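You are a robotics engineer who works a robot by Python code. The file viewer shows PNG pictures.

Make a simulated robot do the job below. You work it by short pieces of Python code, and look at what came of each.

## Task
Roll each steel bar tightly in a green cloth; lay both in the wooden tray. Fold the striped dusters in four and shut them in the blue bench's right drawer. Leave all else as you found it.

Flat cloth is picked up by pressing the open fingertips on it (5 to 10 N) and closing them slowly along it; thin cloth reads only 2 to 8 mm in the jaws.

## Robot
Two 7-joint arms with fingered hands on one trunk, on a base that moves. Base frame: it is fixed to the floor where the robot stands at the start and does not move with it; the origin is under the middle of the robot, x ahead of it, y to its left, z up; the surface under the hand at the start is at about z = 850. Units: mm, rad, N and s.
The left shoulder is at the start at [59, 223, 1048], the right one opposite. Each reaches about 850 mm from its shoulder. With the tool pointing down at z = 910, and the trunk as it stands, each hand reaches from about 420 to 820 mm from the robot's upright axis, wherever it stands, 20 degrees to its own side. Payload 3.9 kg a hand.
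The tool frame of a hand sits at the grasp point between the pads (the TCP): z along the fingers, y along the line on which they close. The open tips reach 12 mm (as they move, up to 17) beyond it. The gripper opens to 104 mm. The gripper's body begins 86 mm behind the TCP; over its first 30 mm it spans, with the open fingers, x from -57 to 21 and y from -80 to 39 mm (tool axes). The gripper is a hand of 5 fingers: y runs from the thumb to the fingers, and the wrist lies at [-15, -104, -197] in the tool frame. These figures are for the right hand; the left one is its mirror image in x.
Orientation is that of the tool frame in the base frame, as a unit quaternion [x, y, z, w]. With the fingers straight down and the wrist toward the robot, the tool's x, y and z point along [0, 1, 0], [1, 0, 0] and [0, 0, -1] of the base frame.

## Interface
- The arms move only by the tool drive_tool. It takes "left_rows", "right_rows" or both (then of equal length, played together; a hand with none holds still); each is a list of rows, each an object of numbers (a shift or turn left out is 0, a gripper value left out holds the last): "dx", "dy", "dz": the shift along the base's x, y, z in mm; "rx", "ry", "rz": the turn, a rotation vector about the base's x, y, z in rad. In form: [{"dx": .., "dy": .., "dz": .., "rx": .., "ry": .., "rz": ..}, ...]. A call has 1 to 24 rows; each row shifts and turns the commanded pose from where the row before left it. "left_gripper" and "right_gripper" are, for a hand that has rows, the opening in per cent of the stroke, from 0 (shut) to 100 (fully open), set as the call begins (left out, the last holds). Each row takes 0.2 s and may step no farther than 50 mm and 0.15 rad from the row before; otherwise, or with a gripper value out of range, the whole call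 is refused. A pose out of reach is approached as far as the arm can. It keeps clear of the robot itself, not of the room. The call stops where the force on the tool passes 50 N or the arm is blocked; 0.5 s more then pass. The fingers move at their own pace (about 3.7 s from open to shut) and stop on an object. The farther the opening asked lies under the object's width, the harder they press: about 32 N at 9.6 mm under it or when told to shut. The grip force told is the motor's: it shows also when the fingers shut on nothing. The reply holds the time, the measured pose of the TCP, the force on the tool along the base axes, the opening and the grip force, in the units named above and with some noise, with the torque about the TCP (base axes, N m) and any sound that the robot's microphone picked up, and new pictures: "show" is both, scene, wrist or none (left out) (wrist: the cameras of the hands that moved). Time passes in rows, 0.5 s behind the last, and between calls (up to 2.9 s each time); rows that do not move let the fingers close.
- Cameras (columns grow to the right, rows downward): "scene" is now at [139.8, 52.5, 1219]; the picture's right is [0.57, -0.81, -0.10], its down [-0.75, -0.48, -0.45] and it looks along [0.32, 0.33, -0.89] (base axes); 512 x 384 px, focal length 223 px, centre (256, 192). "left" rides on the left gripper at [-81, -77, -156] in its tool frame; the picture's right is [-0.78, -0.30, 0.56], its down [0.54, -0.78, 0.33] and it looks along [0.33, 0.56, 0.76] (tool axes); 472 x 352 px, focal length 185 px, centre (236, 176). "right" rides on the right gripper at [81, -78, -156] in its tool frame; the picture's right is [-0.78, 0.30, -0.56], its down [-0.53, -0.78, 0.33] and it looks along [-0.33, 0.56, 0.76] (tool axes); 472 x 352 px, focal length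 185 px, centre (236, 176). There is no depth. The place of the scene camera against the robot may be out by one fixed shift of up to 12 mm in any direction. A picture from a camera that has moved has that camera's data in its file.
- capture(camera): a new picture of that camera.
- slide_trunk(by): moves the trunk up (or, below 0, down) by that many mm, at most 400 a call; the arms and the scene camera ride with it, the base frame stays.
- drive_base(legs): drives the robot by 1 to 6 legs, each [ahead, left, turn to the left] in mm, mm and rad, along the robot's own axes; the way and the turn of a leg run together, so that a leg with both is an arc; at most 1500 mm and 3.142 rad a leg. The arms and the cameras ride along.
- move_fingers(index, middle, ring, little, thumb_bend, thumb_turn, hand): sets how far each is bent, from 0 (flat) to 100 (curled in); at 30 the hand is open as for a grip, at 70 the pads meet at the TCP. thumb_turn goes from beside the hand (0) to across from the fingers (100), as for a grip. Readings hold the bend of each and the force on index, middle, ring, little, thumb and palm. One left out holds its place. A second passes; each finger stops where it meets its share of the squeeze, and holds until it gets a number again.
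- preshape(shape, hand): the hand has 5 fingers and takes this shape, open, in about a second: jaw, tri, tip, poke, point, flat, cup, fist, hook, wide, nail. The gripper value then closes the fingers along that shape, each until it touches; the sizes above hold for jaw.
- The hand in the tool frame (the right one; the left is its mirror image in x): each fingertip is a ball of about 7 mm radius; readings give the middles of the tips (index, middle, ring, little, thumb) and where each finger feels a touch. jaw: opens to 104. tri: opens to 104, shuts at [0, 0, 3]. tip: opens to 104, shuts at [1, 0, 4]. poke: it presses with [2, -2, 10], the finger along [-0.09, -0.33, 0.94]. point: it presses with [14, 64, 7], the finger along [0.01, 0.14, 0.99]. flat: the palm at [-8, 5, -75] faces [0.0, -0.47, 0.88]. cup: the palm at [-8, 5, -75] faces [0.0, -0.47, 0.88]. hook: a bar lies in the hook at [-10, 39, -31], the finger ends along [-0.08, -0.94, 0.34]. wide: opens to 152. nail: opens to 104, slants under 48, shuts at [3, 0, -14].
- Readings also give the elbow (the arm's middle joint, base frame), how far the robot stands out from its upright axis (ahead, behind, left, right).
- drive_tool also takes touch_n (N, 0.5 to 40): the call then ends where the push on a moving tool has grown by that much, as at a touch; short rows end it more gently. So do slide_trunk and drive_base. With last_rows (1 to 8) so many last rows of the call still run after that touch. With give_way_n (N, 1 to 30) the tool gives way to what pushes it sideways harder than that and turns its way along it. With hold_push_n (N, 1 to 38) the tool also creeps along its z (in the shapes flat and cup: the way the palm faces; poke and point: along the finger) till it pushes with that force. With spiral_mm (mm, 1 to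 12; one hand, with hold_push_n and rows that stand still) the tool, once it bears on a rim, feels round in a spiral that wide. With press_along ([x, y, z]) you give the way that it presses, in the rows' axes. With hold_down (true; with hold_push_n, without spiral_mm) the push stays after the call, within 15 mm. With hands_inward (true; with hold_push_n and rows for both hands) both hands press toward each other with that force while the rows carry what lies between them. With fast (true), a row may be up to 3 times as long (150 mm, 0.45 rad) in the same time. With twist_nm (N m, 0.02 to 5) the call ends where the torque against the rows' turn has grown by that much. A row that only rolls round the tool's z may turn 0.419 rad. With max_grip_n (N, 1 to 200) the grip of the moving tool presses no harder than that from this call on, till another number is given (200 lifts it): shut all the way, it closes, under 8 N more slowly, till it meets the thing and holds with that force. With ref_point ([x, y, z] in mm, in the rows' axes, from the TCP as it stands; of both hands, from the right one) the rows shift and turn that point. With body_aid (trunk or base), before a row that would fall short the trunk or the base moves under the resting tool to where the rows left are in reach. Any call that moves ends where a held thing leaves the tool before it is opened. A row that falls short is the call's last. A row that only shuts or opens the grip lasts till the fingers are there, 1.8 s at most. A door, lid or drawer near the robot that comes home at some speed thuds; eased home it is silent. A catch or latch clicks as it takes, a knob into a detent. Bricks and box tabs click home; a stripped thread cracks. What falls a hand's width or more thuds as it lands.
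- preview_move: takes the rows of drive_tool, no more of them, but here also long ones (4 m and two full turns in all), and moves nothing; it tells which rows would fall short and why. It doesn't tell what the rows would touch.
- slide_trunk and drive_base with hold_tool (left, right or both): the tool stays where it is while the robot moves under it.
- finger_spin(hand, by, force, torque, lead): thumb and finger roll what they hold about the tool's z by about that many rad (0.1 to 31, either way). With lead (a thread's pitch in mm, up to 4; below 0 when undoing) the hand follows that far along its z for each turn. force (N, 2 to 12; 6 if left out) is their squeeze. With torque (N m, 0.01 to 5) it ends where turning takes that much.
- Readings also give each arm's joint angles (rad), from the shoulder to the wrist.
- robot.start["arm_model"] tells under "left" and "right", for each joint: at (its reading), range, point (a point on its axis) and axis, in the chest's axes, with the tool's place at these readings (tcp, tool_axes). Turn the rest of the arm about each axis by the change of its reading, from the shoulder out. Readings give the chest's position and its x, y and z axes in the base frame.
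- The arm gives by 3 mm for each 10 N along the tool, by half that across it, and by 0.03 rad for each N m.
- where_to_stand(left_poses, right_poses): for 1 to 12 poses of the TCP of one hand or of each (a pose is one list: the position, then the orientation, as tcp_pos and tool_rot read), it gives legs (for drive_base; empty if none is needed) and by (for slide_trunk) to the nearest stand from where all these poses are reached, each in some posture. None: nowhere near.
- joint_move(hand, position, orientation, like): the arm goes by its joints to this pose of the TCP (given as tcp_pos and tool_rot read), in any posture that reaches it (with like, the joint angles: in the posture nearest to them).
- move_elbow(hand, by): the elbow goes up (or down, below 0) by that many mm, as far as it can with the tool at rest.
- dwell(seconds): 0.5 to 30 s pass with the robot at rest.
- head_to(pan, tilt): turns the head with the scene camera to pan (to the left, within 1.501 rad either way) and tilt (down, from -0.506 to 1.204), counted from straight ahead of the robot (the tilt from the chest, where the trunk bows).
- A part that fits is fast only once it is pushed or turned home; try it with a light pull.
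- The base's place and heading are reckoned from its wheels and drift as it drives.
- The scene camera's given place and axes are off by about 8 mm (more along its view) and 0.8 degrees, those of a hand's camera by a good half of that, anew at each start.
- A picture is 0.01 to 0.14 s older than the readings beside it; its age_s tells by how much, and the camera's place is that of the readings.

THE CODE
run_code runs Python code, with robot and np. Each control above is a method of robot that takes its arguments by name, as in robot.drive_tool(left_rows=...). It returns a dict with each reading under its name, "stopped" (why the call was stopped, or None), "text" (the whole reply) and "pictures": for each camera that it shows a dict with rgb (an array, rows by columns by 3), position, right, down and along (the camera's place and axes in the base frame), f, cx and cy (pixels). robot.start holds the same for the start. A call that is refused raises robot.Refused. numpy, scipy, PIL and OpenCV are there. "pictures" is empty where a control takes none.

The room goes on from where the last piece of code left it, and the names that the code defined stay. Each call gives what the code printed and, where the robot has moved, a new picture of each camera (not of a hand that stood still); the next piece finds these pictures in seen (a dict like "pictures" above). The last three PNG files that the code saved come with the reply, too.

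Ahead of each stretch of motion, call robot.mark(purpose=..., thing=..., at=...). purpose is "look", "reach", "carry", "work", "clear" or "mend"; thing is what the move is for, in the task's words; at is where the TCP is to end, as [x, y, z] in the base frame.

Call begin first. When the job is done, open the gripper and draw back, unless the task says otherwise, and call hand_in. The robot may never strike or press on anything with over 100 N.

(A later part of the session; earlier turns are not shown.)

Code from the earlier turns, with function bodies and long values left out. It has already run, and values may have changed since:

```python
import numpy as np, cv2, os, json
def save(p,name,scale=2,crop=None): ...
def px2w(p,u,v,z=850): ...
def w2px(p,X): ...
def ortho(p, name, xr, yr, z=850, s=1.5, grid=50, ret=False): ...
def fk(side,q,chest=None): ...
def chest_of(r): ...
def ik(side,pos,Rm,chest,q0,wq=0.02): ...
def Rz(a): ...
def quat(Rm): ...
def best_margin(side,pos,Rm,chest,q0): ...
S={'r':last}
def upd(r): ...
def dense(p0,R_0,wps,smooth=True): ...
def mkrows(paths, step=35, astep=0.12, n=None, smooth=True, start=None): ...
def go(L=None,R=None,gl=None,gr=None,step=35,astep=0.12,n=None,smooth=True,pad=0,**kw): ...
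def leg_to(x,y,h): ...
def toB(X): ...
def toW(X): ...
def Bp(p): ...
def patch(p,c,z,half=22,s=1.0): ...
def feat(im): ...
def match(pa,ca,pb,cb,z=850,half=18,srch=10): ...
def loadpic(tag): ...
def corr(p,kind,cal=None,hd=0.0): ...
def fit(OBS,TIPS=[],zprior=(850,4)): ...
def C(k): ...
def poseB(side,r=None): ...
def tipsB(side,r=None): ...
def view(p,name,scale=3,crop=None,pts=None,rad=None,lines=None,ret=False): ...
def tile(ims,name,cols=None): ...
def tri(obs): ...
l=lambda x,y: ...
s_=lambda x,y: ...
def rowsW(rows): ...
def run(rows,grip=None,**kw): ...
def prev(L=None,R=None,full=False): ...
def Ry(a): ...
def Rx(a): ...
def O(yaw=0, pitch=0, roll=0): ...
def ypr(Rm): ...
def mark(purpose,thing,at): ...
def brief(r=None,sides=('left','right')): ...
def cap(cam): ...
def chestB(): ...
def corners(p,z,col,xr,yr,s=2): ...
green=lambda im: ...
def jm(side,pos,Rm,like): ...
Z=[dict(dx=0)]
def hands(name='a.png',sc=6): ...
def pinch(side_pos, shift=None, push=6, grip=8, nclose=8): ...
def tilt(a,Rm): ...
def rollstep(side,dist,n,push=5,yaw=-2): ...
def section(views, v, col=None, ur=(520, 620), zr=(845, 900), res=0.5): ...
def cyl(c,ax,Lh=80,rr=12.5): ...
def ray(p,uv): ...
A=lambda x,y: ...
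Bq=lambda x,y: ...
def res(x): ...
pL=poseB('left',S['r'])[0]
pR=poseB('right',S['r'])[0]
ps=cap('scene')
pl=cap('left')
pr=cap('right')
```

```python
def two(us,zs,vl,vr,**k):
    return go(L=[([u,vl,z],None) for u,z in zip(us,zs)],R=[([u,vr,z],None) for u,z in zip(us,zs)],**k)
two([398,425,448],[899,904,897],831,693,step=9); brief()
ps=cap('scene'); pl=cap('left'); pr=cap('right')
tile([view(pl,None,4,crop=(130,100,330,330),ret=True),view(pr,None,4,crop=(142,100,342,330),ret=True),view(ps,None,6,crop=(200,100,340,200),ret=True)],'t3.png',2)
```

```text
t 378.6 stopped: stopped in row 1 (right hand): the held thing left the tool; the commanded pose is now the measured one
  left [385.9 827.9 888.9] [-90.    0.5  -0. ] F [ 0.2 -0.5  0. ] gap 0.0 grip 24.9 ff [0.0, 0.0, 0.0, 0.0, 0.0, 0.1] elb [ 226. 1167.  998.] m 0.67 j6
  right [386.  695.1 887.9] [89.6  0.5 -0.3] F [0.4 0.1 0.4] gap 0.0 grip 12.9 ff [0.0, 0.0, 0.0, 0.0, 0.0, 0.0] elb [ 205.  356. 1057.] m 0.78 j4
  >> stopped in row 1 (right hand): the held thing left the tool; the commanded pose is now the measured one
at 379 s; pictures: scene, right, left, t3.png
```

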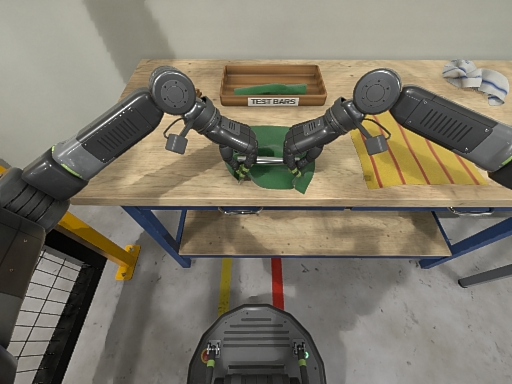

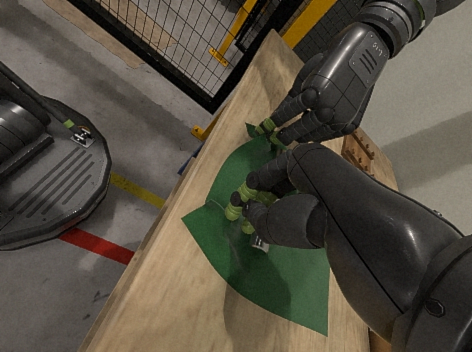

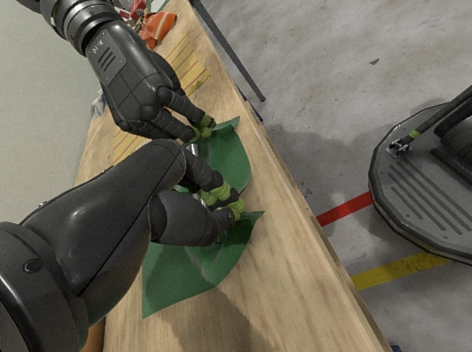

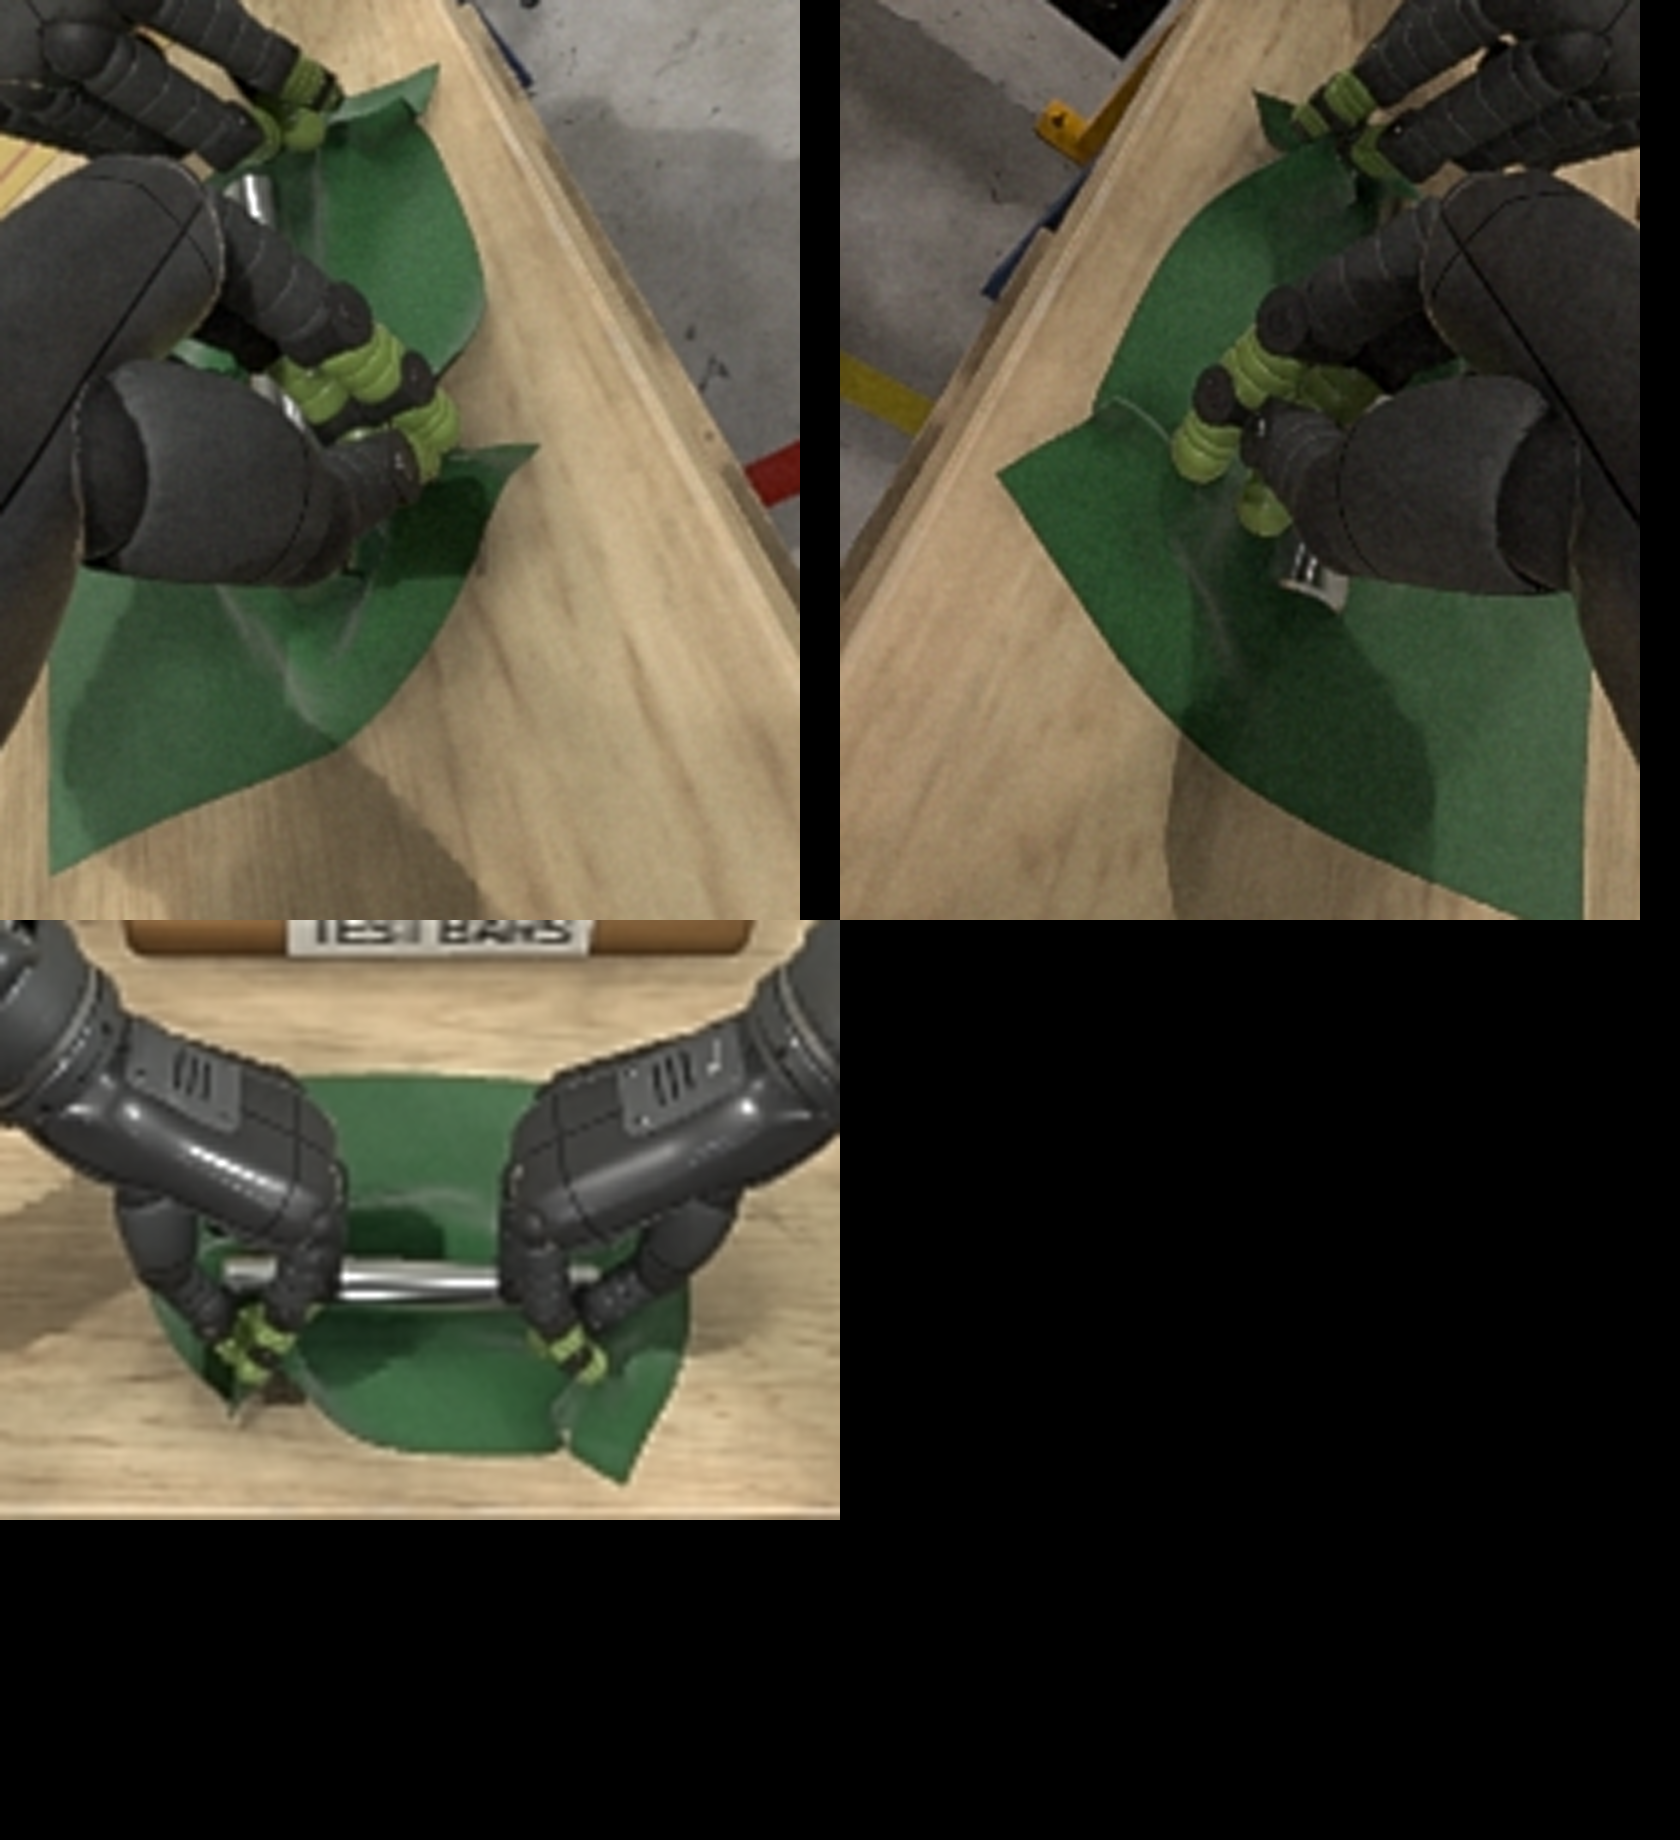

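```python
print(S['r']['left_fingertips'],S['r']['right_fingertips'])
ortho(ps,'o1.png',(320,480),(600,920),z=852,s=3,grid=20)
ortho(pr,'o2.png',(320,480),(600,920),z=852,s=3,grid=20)
# pleat top and corner
L=lambda x,y:(130+x/4,100+y/4); Rr=lambda x,y:(142+(x-840)/4,100+y/4); Sc=lambda x,y:(200+x/6,100+(y-920)/6)
print(tri([(pl,L(438,65)),(pr,Rr(997,473)),(ps,Sc(626,1484))]))
print(tri([(pl,L(405,98)),(pr,Rr(1112,400)),(ps,Sc(566,1425))]))
```

```text
[[-7.8, 2.6, 3.5], [9.8, -1.8, 1.6], [24.9, -3.7, -64.8], [37.1, -4.8, -70.1], [0.3, -1.3, 1.0]] [[9.3, -1.0, 0.7], [-10.5, -6.6, -1.6], [-25.1, -3.9, -65.1], [-36.8, -5.9, -69.9], [2.4, 15.1, -5.1]]
Traceback (most recent call last):
  File "code96", line 6, in <module>
    print(tri([(pl,L(438,65)),(pr,Rr(997,473)),(ps,Sc(626,1484))]))
          ~~~^^^^^^^^^^^^^^^^^^^^^^^^^^^^^^^^^^^^^^^^^^^^^^^^^^^^^
  File "code14", line 5, in tri
    d=ray(p,*uv);M=np.eye(3)-np.outer(d,d);A+=M;bb+=M@p['position']
TypeError: ray() takes 2 positional arguments but 3 were given
at 379 s; pictures: o1.png, o2.png
```

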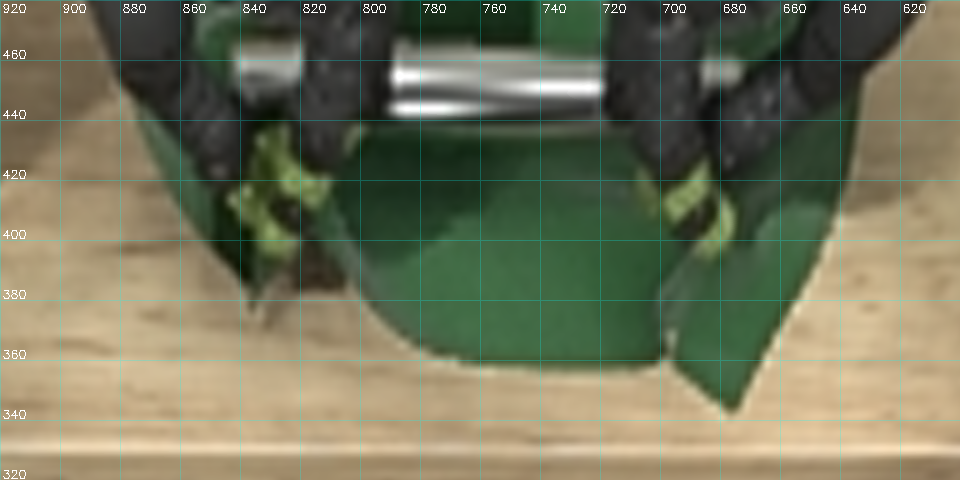

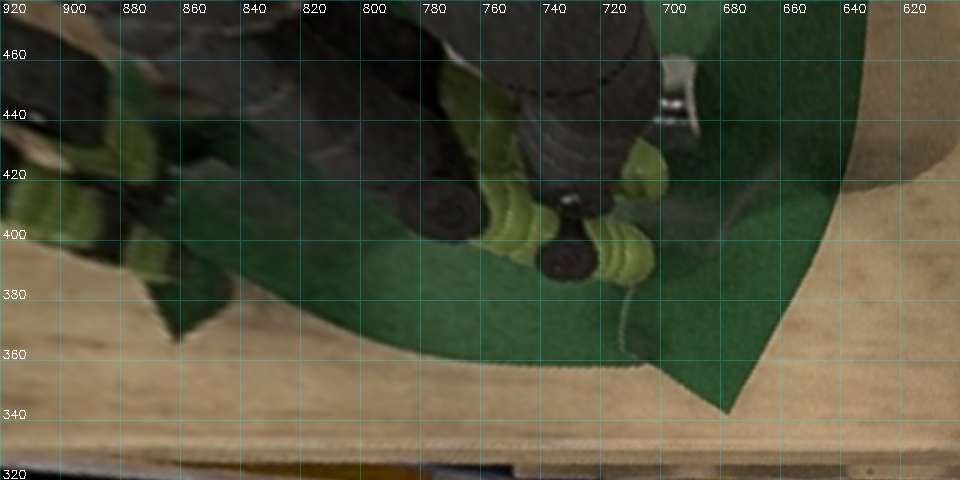

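```python
def ray(p,u,v):
    d=np.array(p['along'])+np.array(p['right'])*(u-p['cx'])/p['f']+np.array(p['down'])*(v-p['cy'])/p['f']; return d/np.linalg.norm(d)
print(tri([(pl,L(405,98)),(pr,Rr(1112,400)),(ps,Sc(566,1425))]))
mark('mend','second green cloth',[369,698,862])
go(L=[([383,828,884],None)],R=[([372,697,882],O(90,0.5))],gl=0,gr=30,step=3,pad=2,max_grip_n=13); brief()
go(R=[([369,698,864],O(90,0.5))],step=8)
pinch({'right':(0,0)},push=6,grip=11)
go(R=[([374,697,873],None),([383,696,884],None)],step=8); brief()
print(S['r']['left_fingertips'],S['r']['right_fingertips'])
ps=cap('scene'); pl=cap('left'); pr=cap('right')
tile([view(pl,None,4,crop=(130,100,330,330),ret=True),view(pr,None,4,crop=(142,100,342,330),ret=True),view(ps,None,6,crop=(200,100,340,200),ret=True)],'t3.png',2)
```

```text
(array([355.61539197, 701.03473459, 873.02919553]), [array([-1. , -0.1]), array([0.1, 0.1]), array([-0.2,  0.6])])
t 380.3 stopped: None
  left [383.3 827.7 884.3] [-89.9   0.6  -0.2] F [ 0.  -0.3  0. ] gap 0.0 grip 13.2 ff [0.1, 0.0, 0.1, 0.1, 0.0, 0.1] elb [ 224. 1167.  995.] m 0.68 j6
  right [371.7 696.7 881.8] [90.2  0.5  0.2] F [0.6 0.1 0.4] gap 30.6 grip 0.1 ff [0.1, 0.1, 0.0, 0.0, 0.0, 0.1] elb [ 201.  352. 1054.] m 0.73 j4
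t 385.9 stopped: None
  right [369.6 698.4 862.6] [89.6  0.6 -0.4] F [1.5 0.1 4.5] gap 0.0 grip 10.0 ff [0.0, 0.1, 0.1, 0.1, 0.0, 0.1] elb [ 197.  352. 1044.] m 0.72 j4
  tips right [[9.7, 0.9, 3.4], [-9.2, 2.9, 5.2], [-24.5, -4.7, -65.2], [-37.2, -6.4, -69.4], [-0.2, -7.6, 3.9]]
t 387.3 stopped: None
  left [382.9 828.  884.4] [-89.9   0.5  -0. ] F [ 0.1 -0.3  0. ] gap 0.0 grip 13.4 ff [0.0, 0.0, 0.1, 0.0, 0.0, 0.0] elb [ 224. 1168.  995.] m 0.68 j6
  right [382.3 695.7 881.6] [89.5  0.6 -0.2] F [0.5 0.5 0.3] gap 0.0 grip 10.8 ff [0.0, 0.0, 0.0, 0.1, 0.0, 0.0] elb [ 202.  356. 1052.] m 0.77 j4
[[-9.3, 2.9, 3.9], [10.0, -2.5, 1.5], [24.9, -3.7, -64.8], [37.1, -4.8, -70.1], [-0.9, -2.3, 1.7]] [[9.7, 0.9, 3.4], [-9.2, 2.9, 5.2], [-24.5, -4.7, -65.2], [-37.2, -6.4, -69.4], [-0.2, -7.6, 3.9]]
at 389 s; pictures: scene, right, left, t3.png
```

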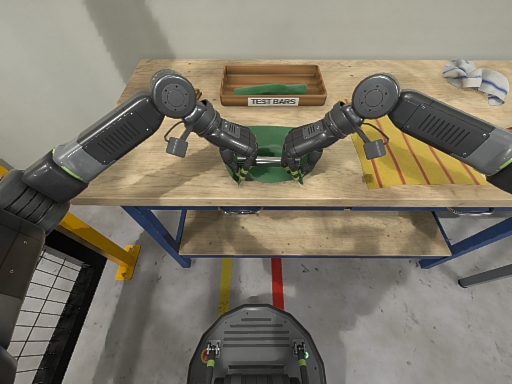

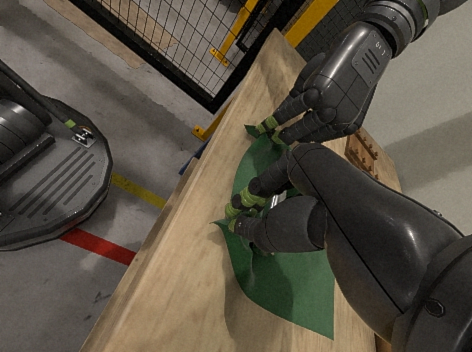

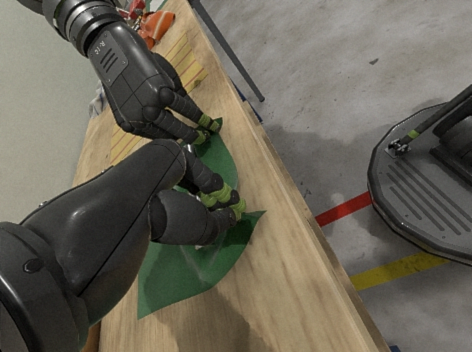

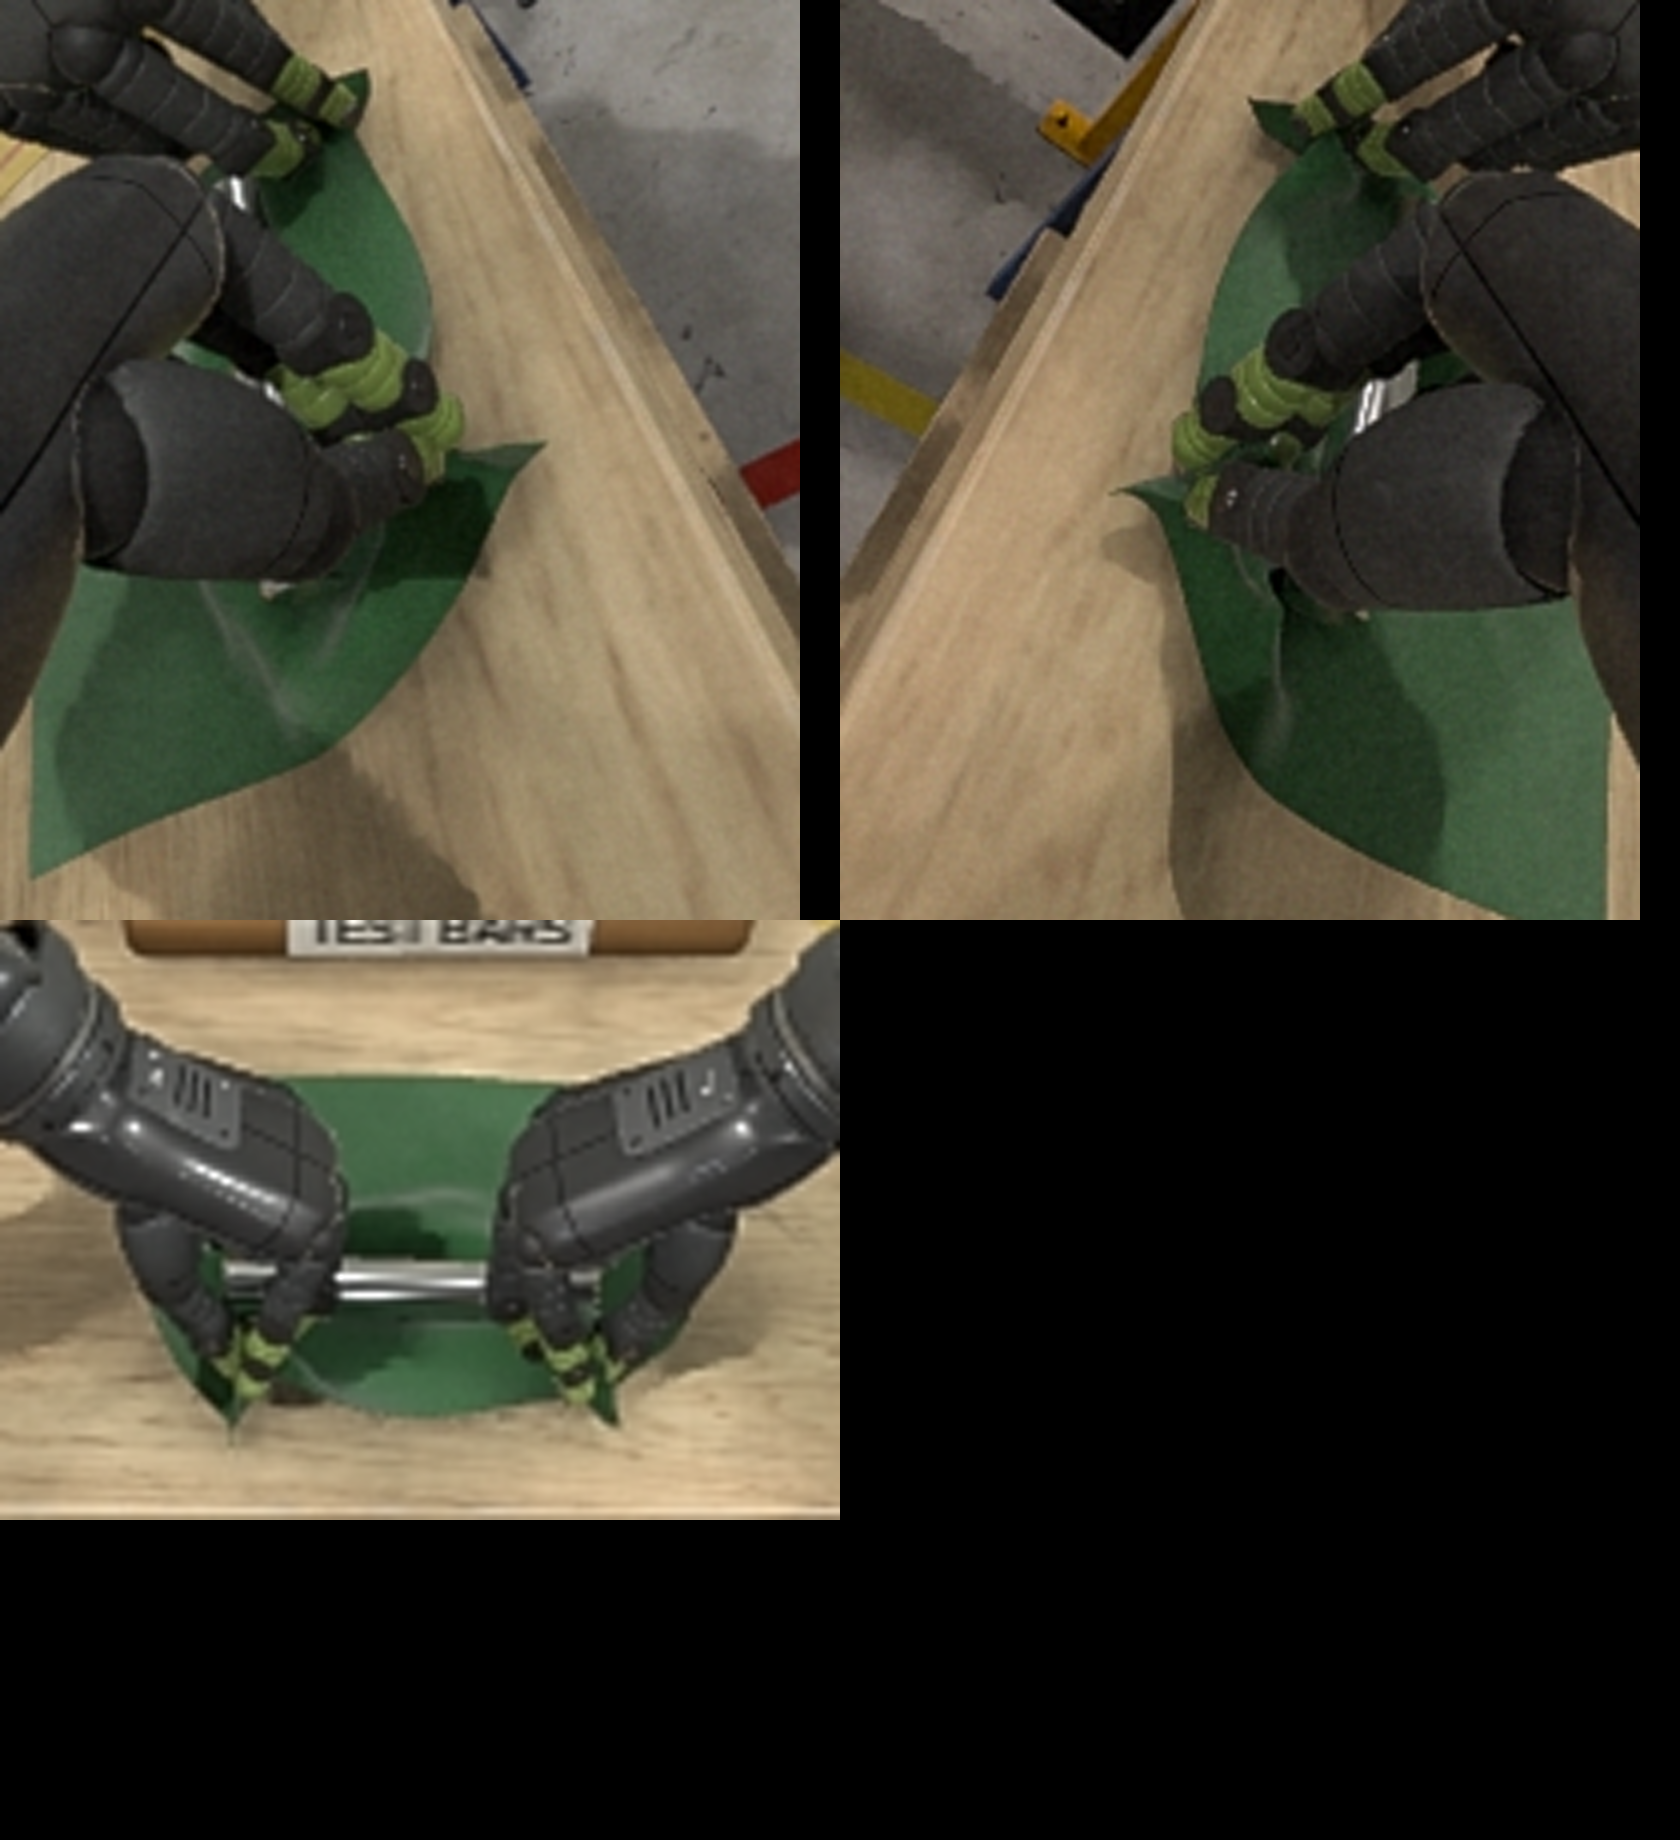

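```python
mark('work','second green cloth',[470,762,868])
two([402,435,462],[902,908,899],831,693,step=9); brief()
ps=cap('scene'); pl=cap('left'); pr=cap('right')
tile([view(pl,None,4,crop=(130,100,330,330),ret=True),view(pr,None,4,crop=(142,100,342,330),ret=True),view(ps,None,6,crop=(200,100,340,200),ret=True)],'t3.png',2)
ortho(ps,'o1.png',(380,560),(600,920),z=863,s=3,grid=20)
```

```text
t 392.0 stopped: None
  left [461.4 830.6 898.3] [-90.    0.6  -0.2] F [ 0.3 -0.6 -0.4] gap 0.0 grip 12.8 ff [0.0, 0.0, 0.0, 0.0, 0.1, 0.1] elb [ 251. 1126. 1016.] m 0.61 j6
  right [462.1 693.5 898.7] [89.6  0.6 -0.2] F [0.4 0.1 0.2] gap 0.0 grip 11.3 ff [0.1, 0.0, 0.0, 0.1, 0.1, 0.0] elb [ 237.  400. 1061.] m 0.75 j6
at 393 s; pictures: scene, right, left, t3.png, o1.png
```

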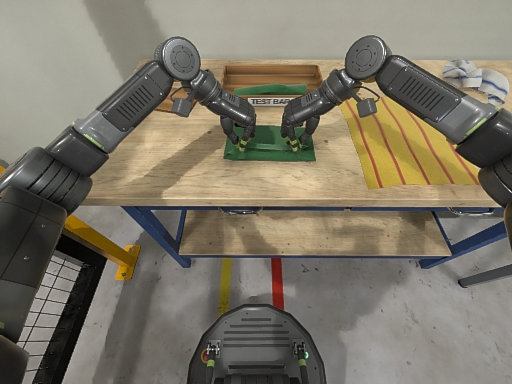

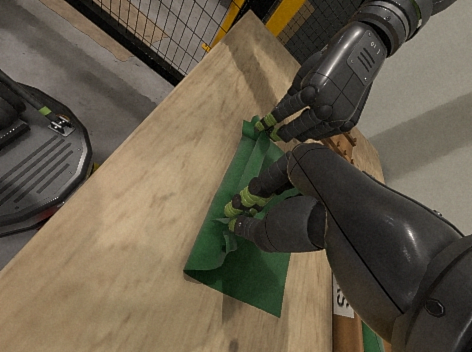

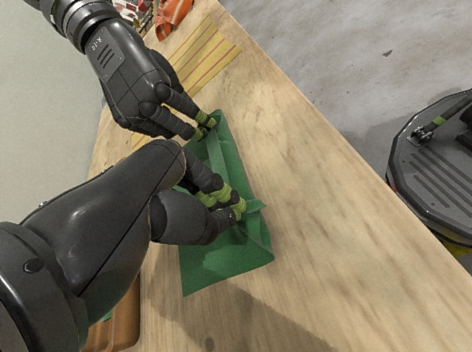

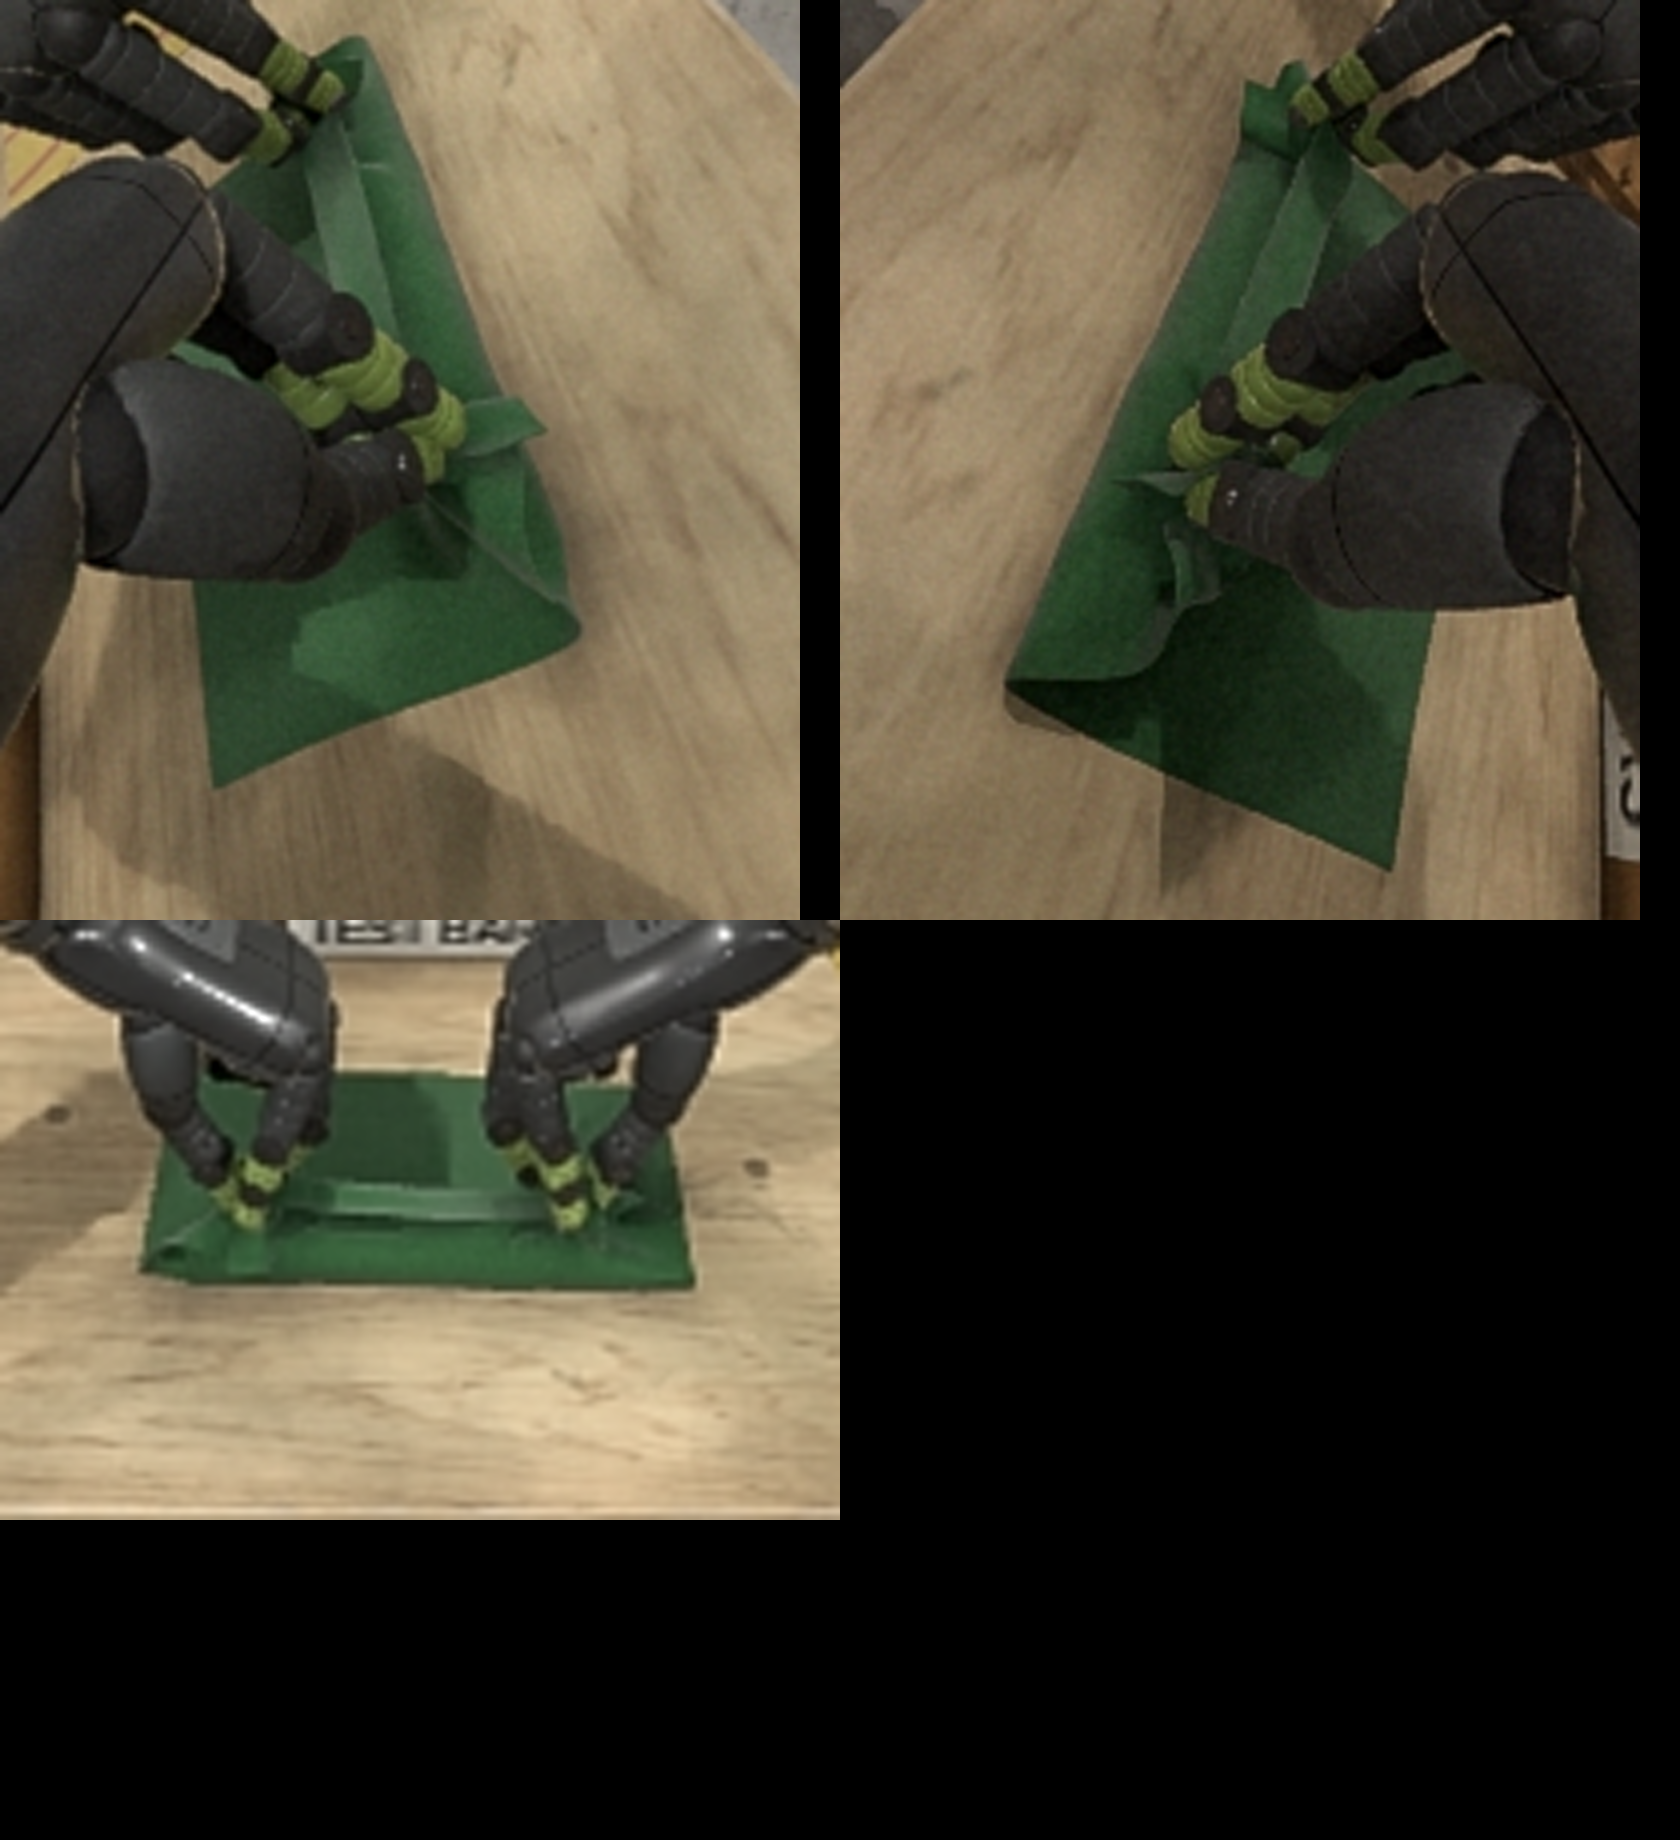

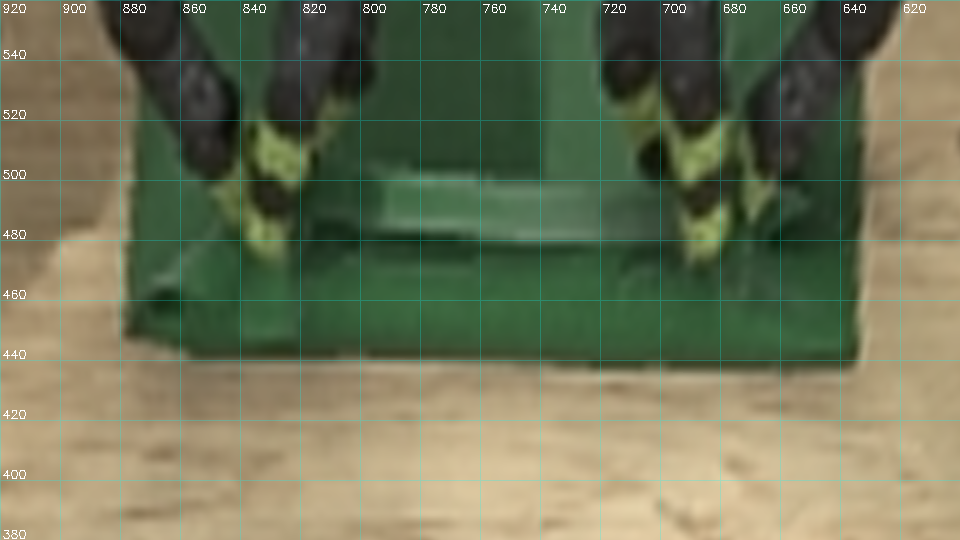

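```python
two([484,498,502],[894,882,869],832,692,step=7); brief()
ps=cap('scene'); pl=cap('left'); pr=cap('right')
tile([view(pl,None,4,crop=(130,100,330,330),ret=True),view(pr,None,4,crop=(142,100,342,330),ret=True)],'t3.png',2)
ortho(ps,'o1.png',(420,620),(600,920),z=863,s=3,grid=20)
```

```text
t 399.0 stopped: None
  left [502.7 831.7 869. ] [-90.    0.6  -0.2] F [ 1.6 -0.6  0.1] gap 0.0 grip 11.3 ff [0.0, 0.0, 0.1, 0.1, 0.0, 0.0] elb [ 262. 1095. 1015.] m 0.62 j6
  right [503.2 691.7 869. ] [89.5  0.6 -0.2] F [0.6 0.8 0.9] gap 0.0 grip 11.5 ff [0.1, 0.0, 0.1, 0.0, 0.0, 0.0] elb [ 252.  433. 1050.] m 0.73 j6
at 401 s; pictures: scene, right, left, t3.png, o1.png
```

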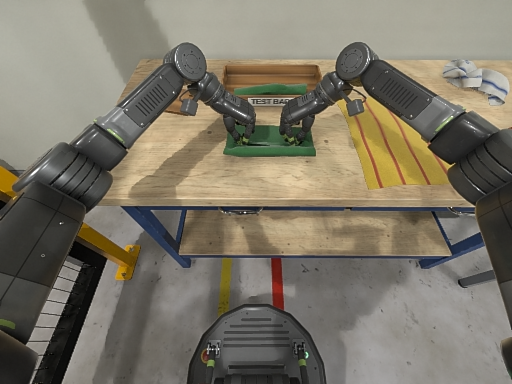

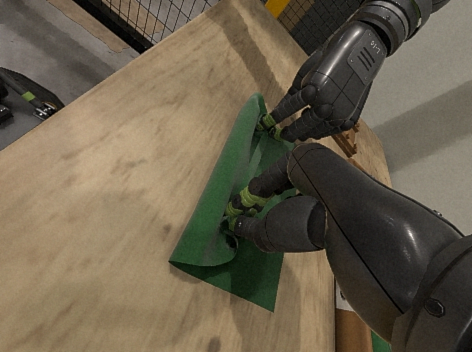

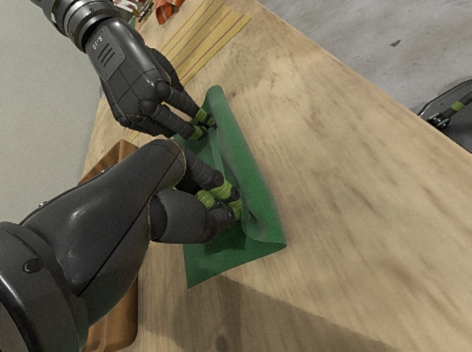

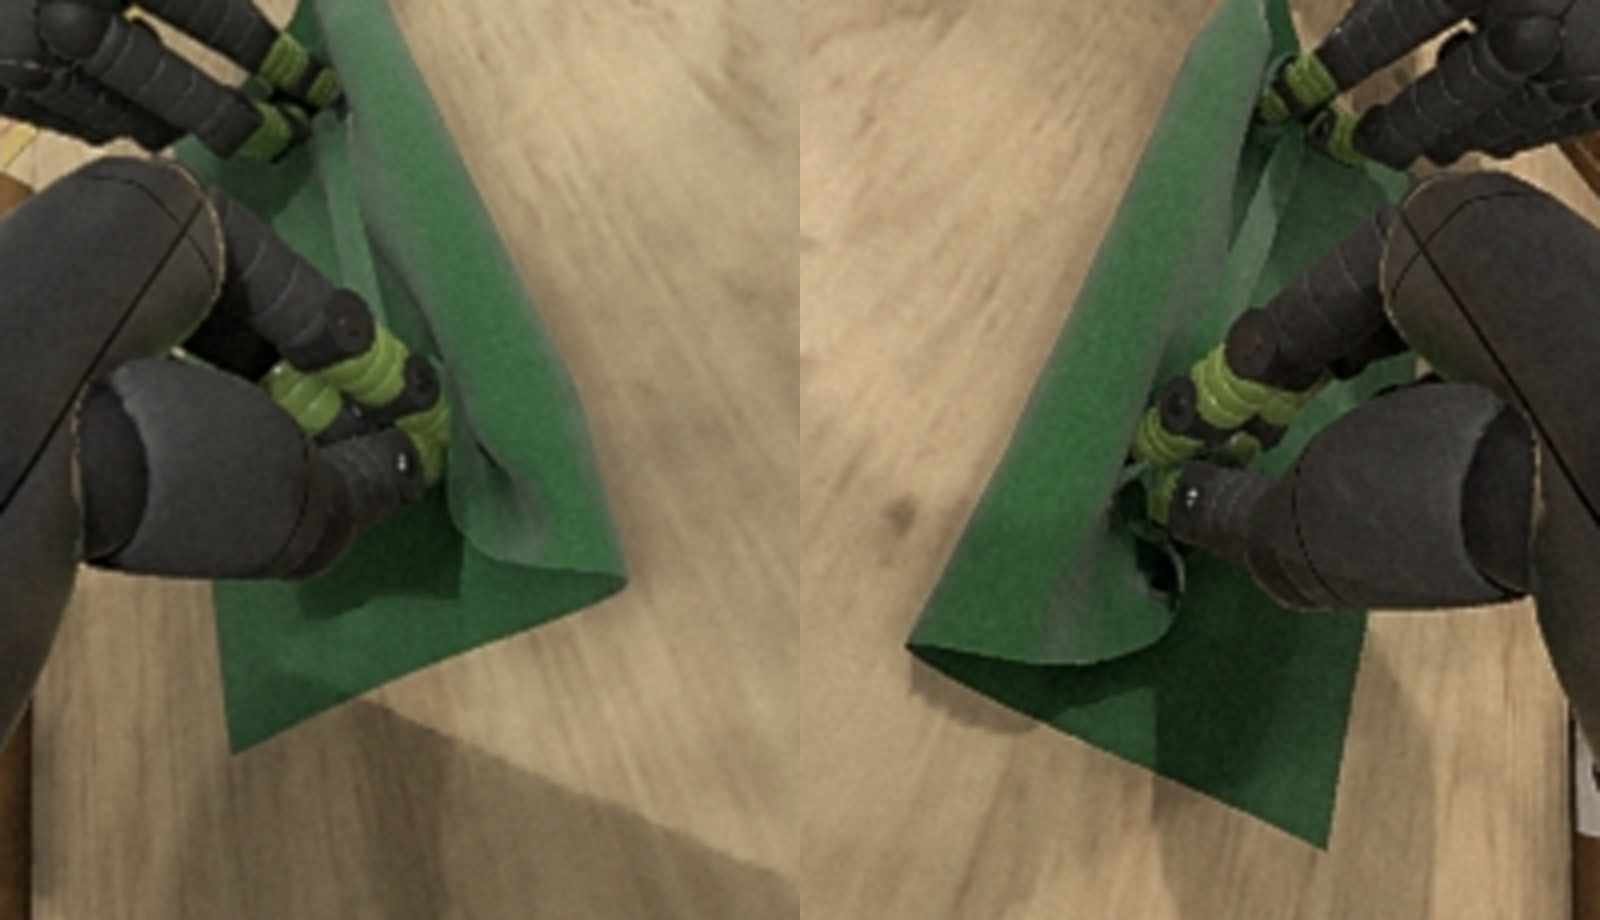

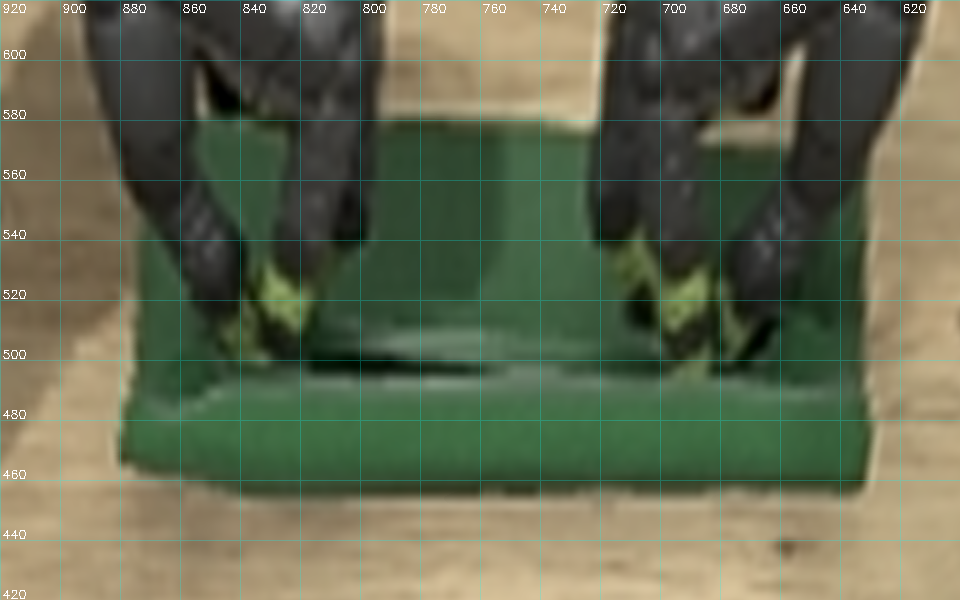

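```python
mark('clear','second green cloth',[505,762,925])
go(L=[([504,836,869],None)],R=[([504,688,869],None)],gl=22,gr=22,n=3)
go(L=[([508,838,895],None),([505,860,930],O(-85,0))],R=[([508,686,895],None),([495,680,930],O(80,2))],step=20); brief()
ps=cap('scene'); pl=cap('left'); pr=cap('right')
tile([view(pl,None,4,crop=(130,100,330,330),ret=True),view(pr,None,4,crop=(142,100,342,330),ret=True)],'t3.png',2)
ortho(ps,'o1.png',(420,620),(600,920),z=863,s=3,grid=20)
```

```text
t 403.9 stopped: None
  left [505.1 860.4 930.8] [-85.2  -0.    0. ] F [ 0.3  0.  -0.1] gap 23.5 grip 0.2 ff [0.1, 0.0, 0.0, 0.0, 0.1, 0.0] elb [ 261. 1120. 1045.] m 0.56 j6
  right [495.2 679.2 929.1] [80.2  1.9 -0. ] F [0.4 0.1 0.1] gap 22.4 grip 0.0 ff [0.1, 0.0, 0.0, 0.0, 0.0, 0.1] elb [ 240.  401. 1076.] m 0.76 j6
at 404 s; pictures: scene, right, left, t3.png, o1.png
```

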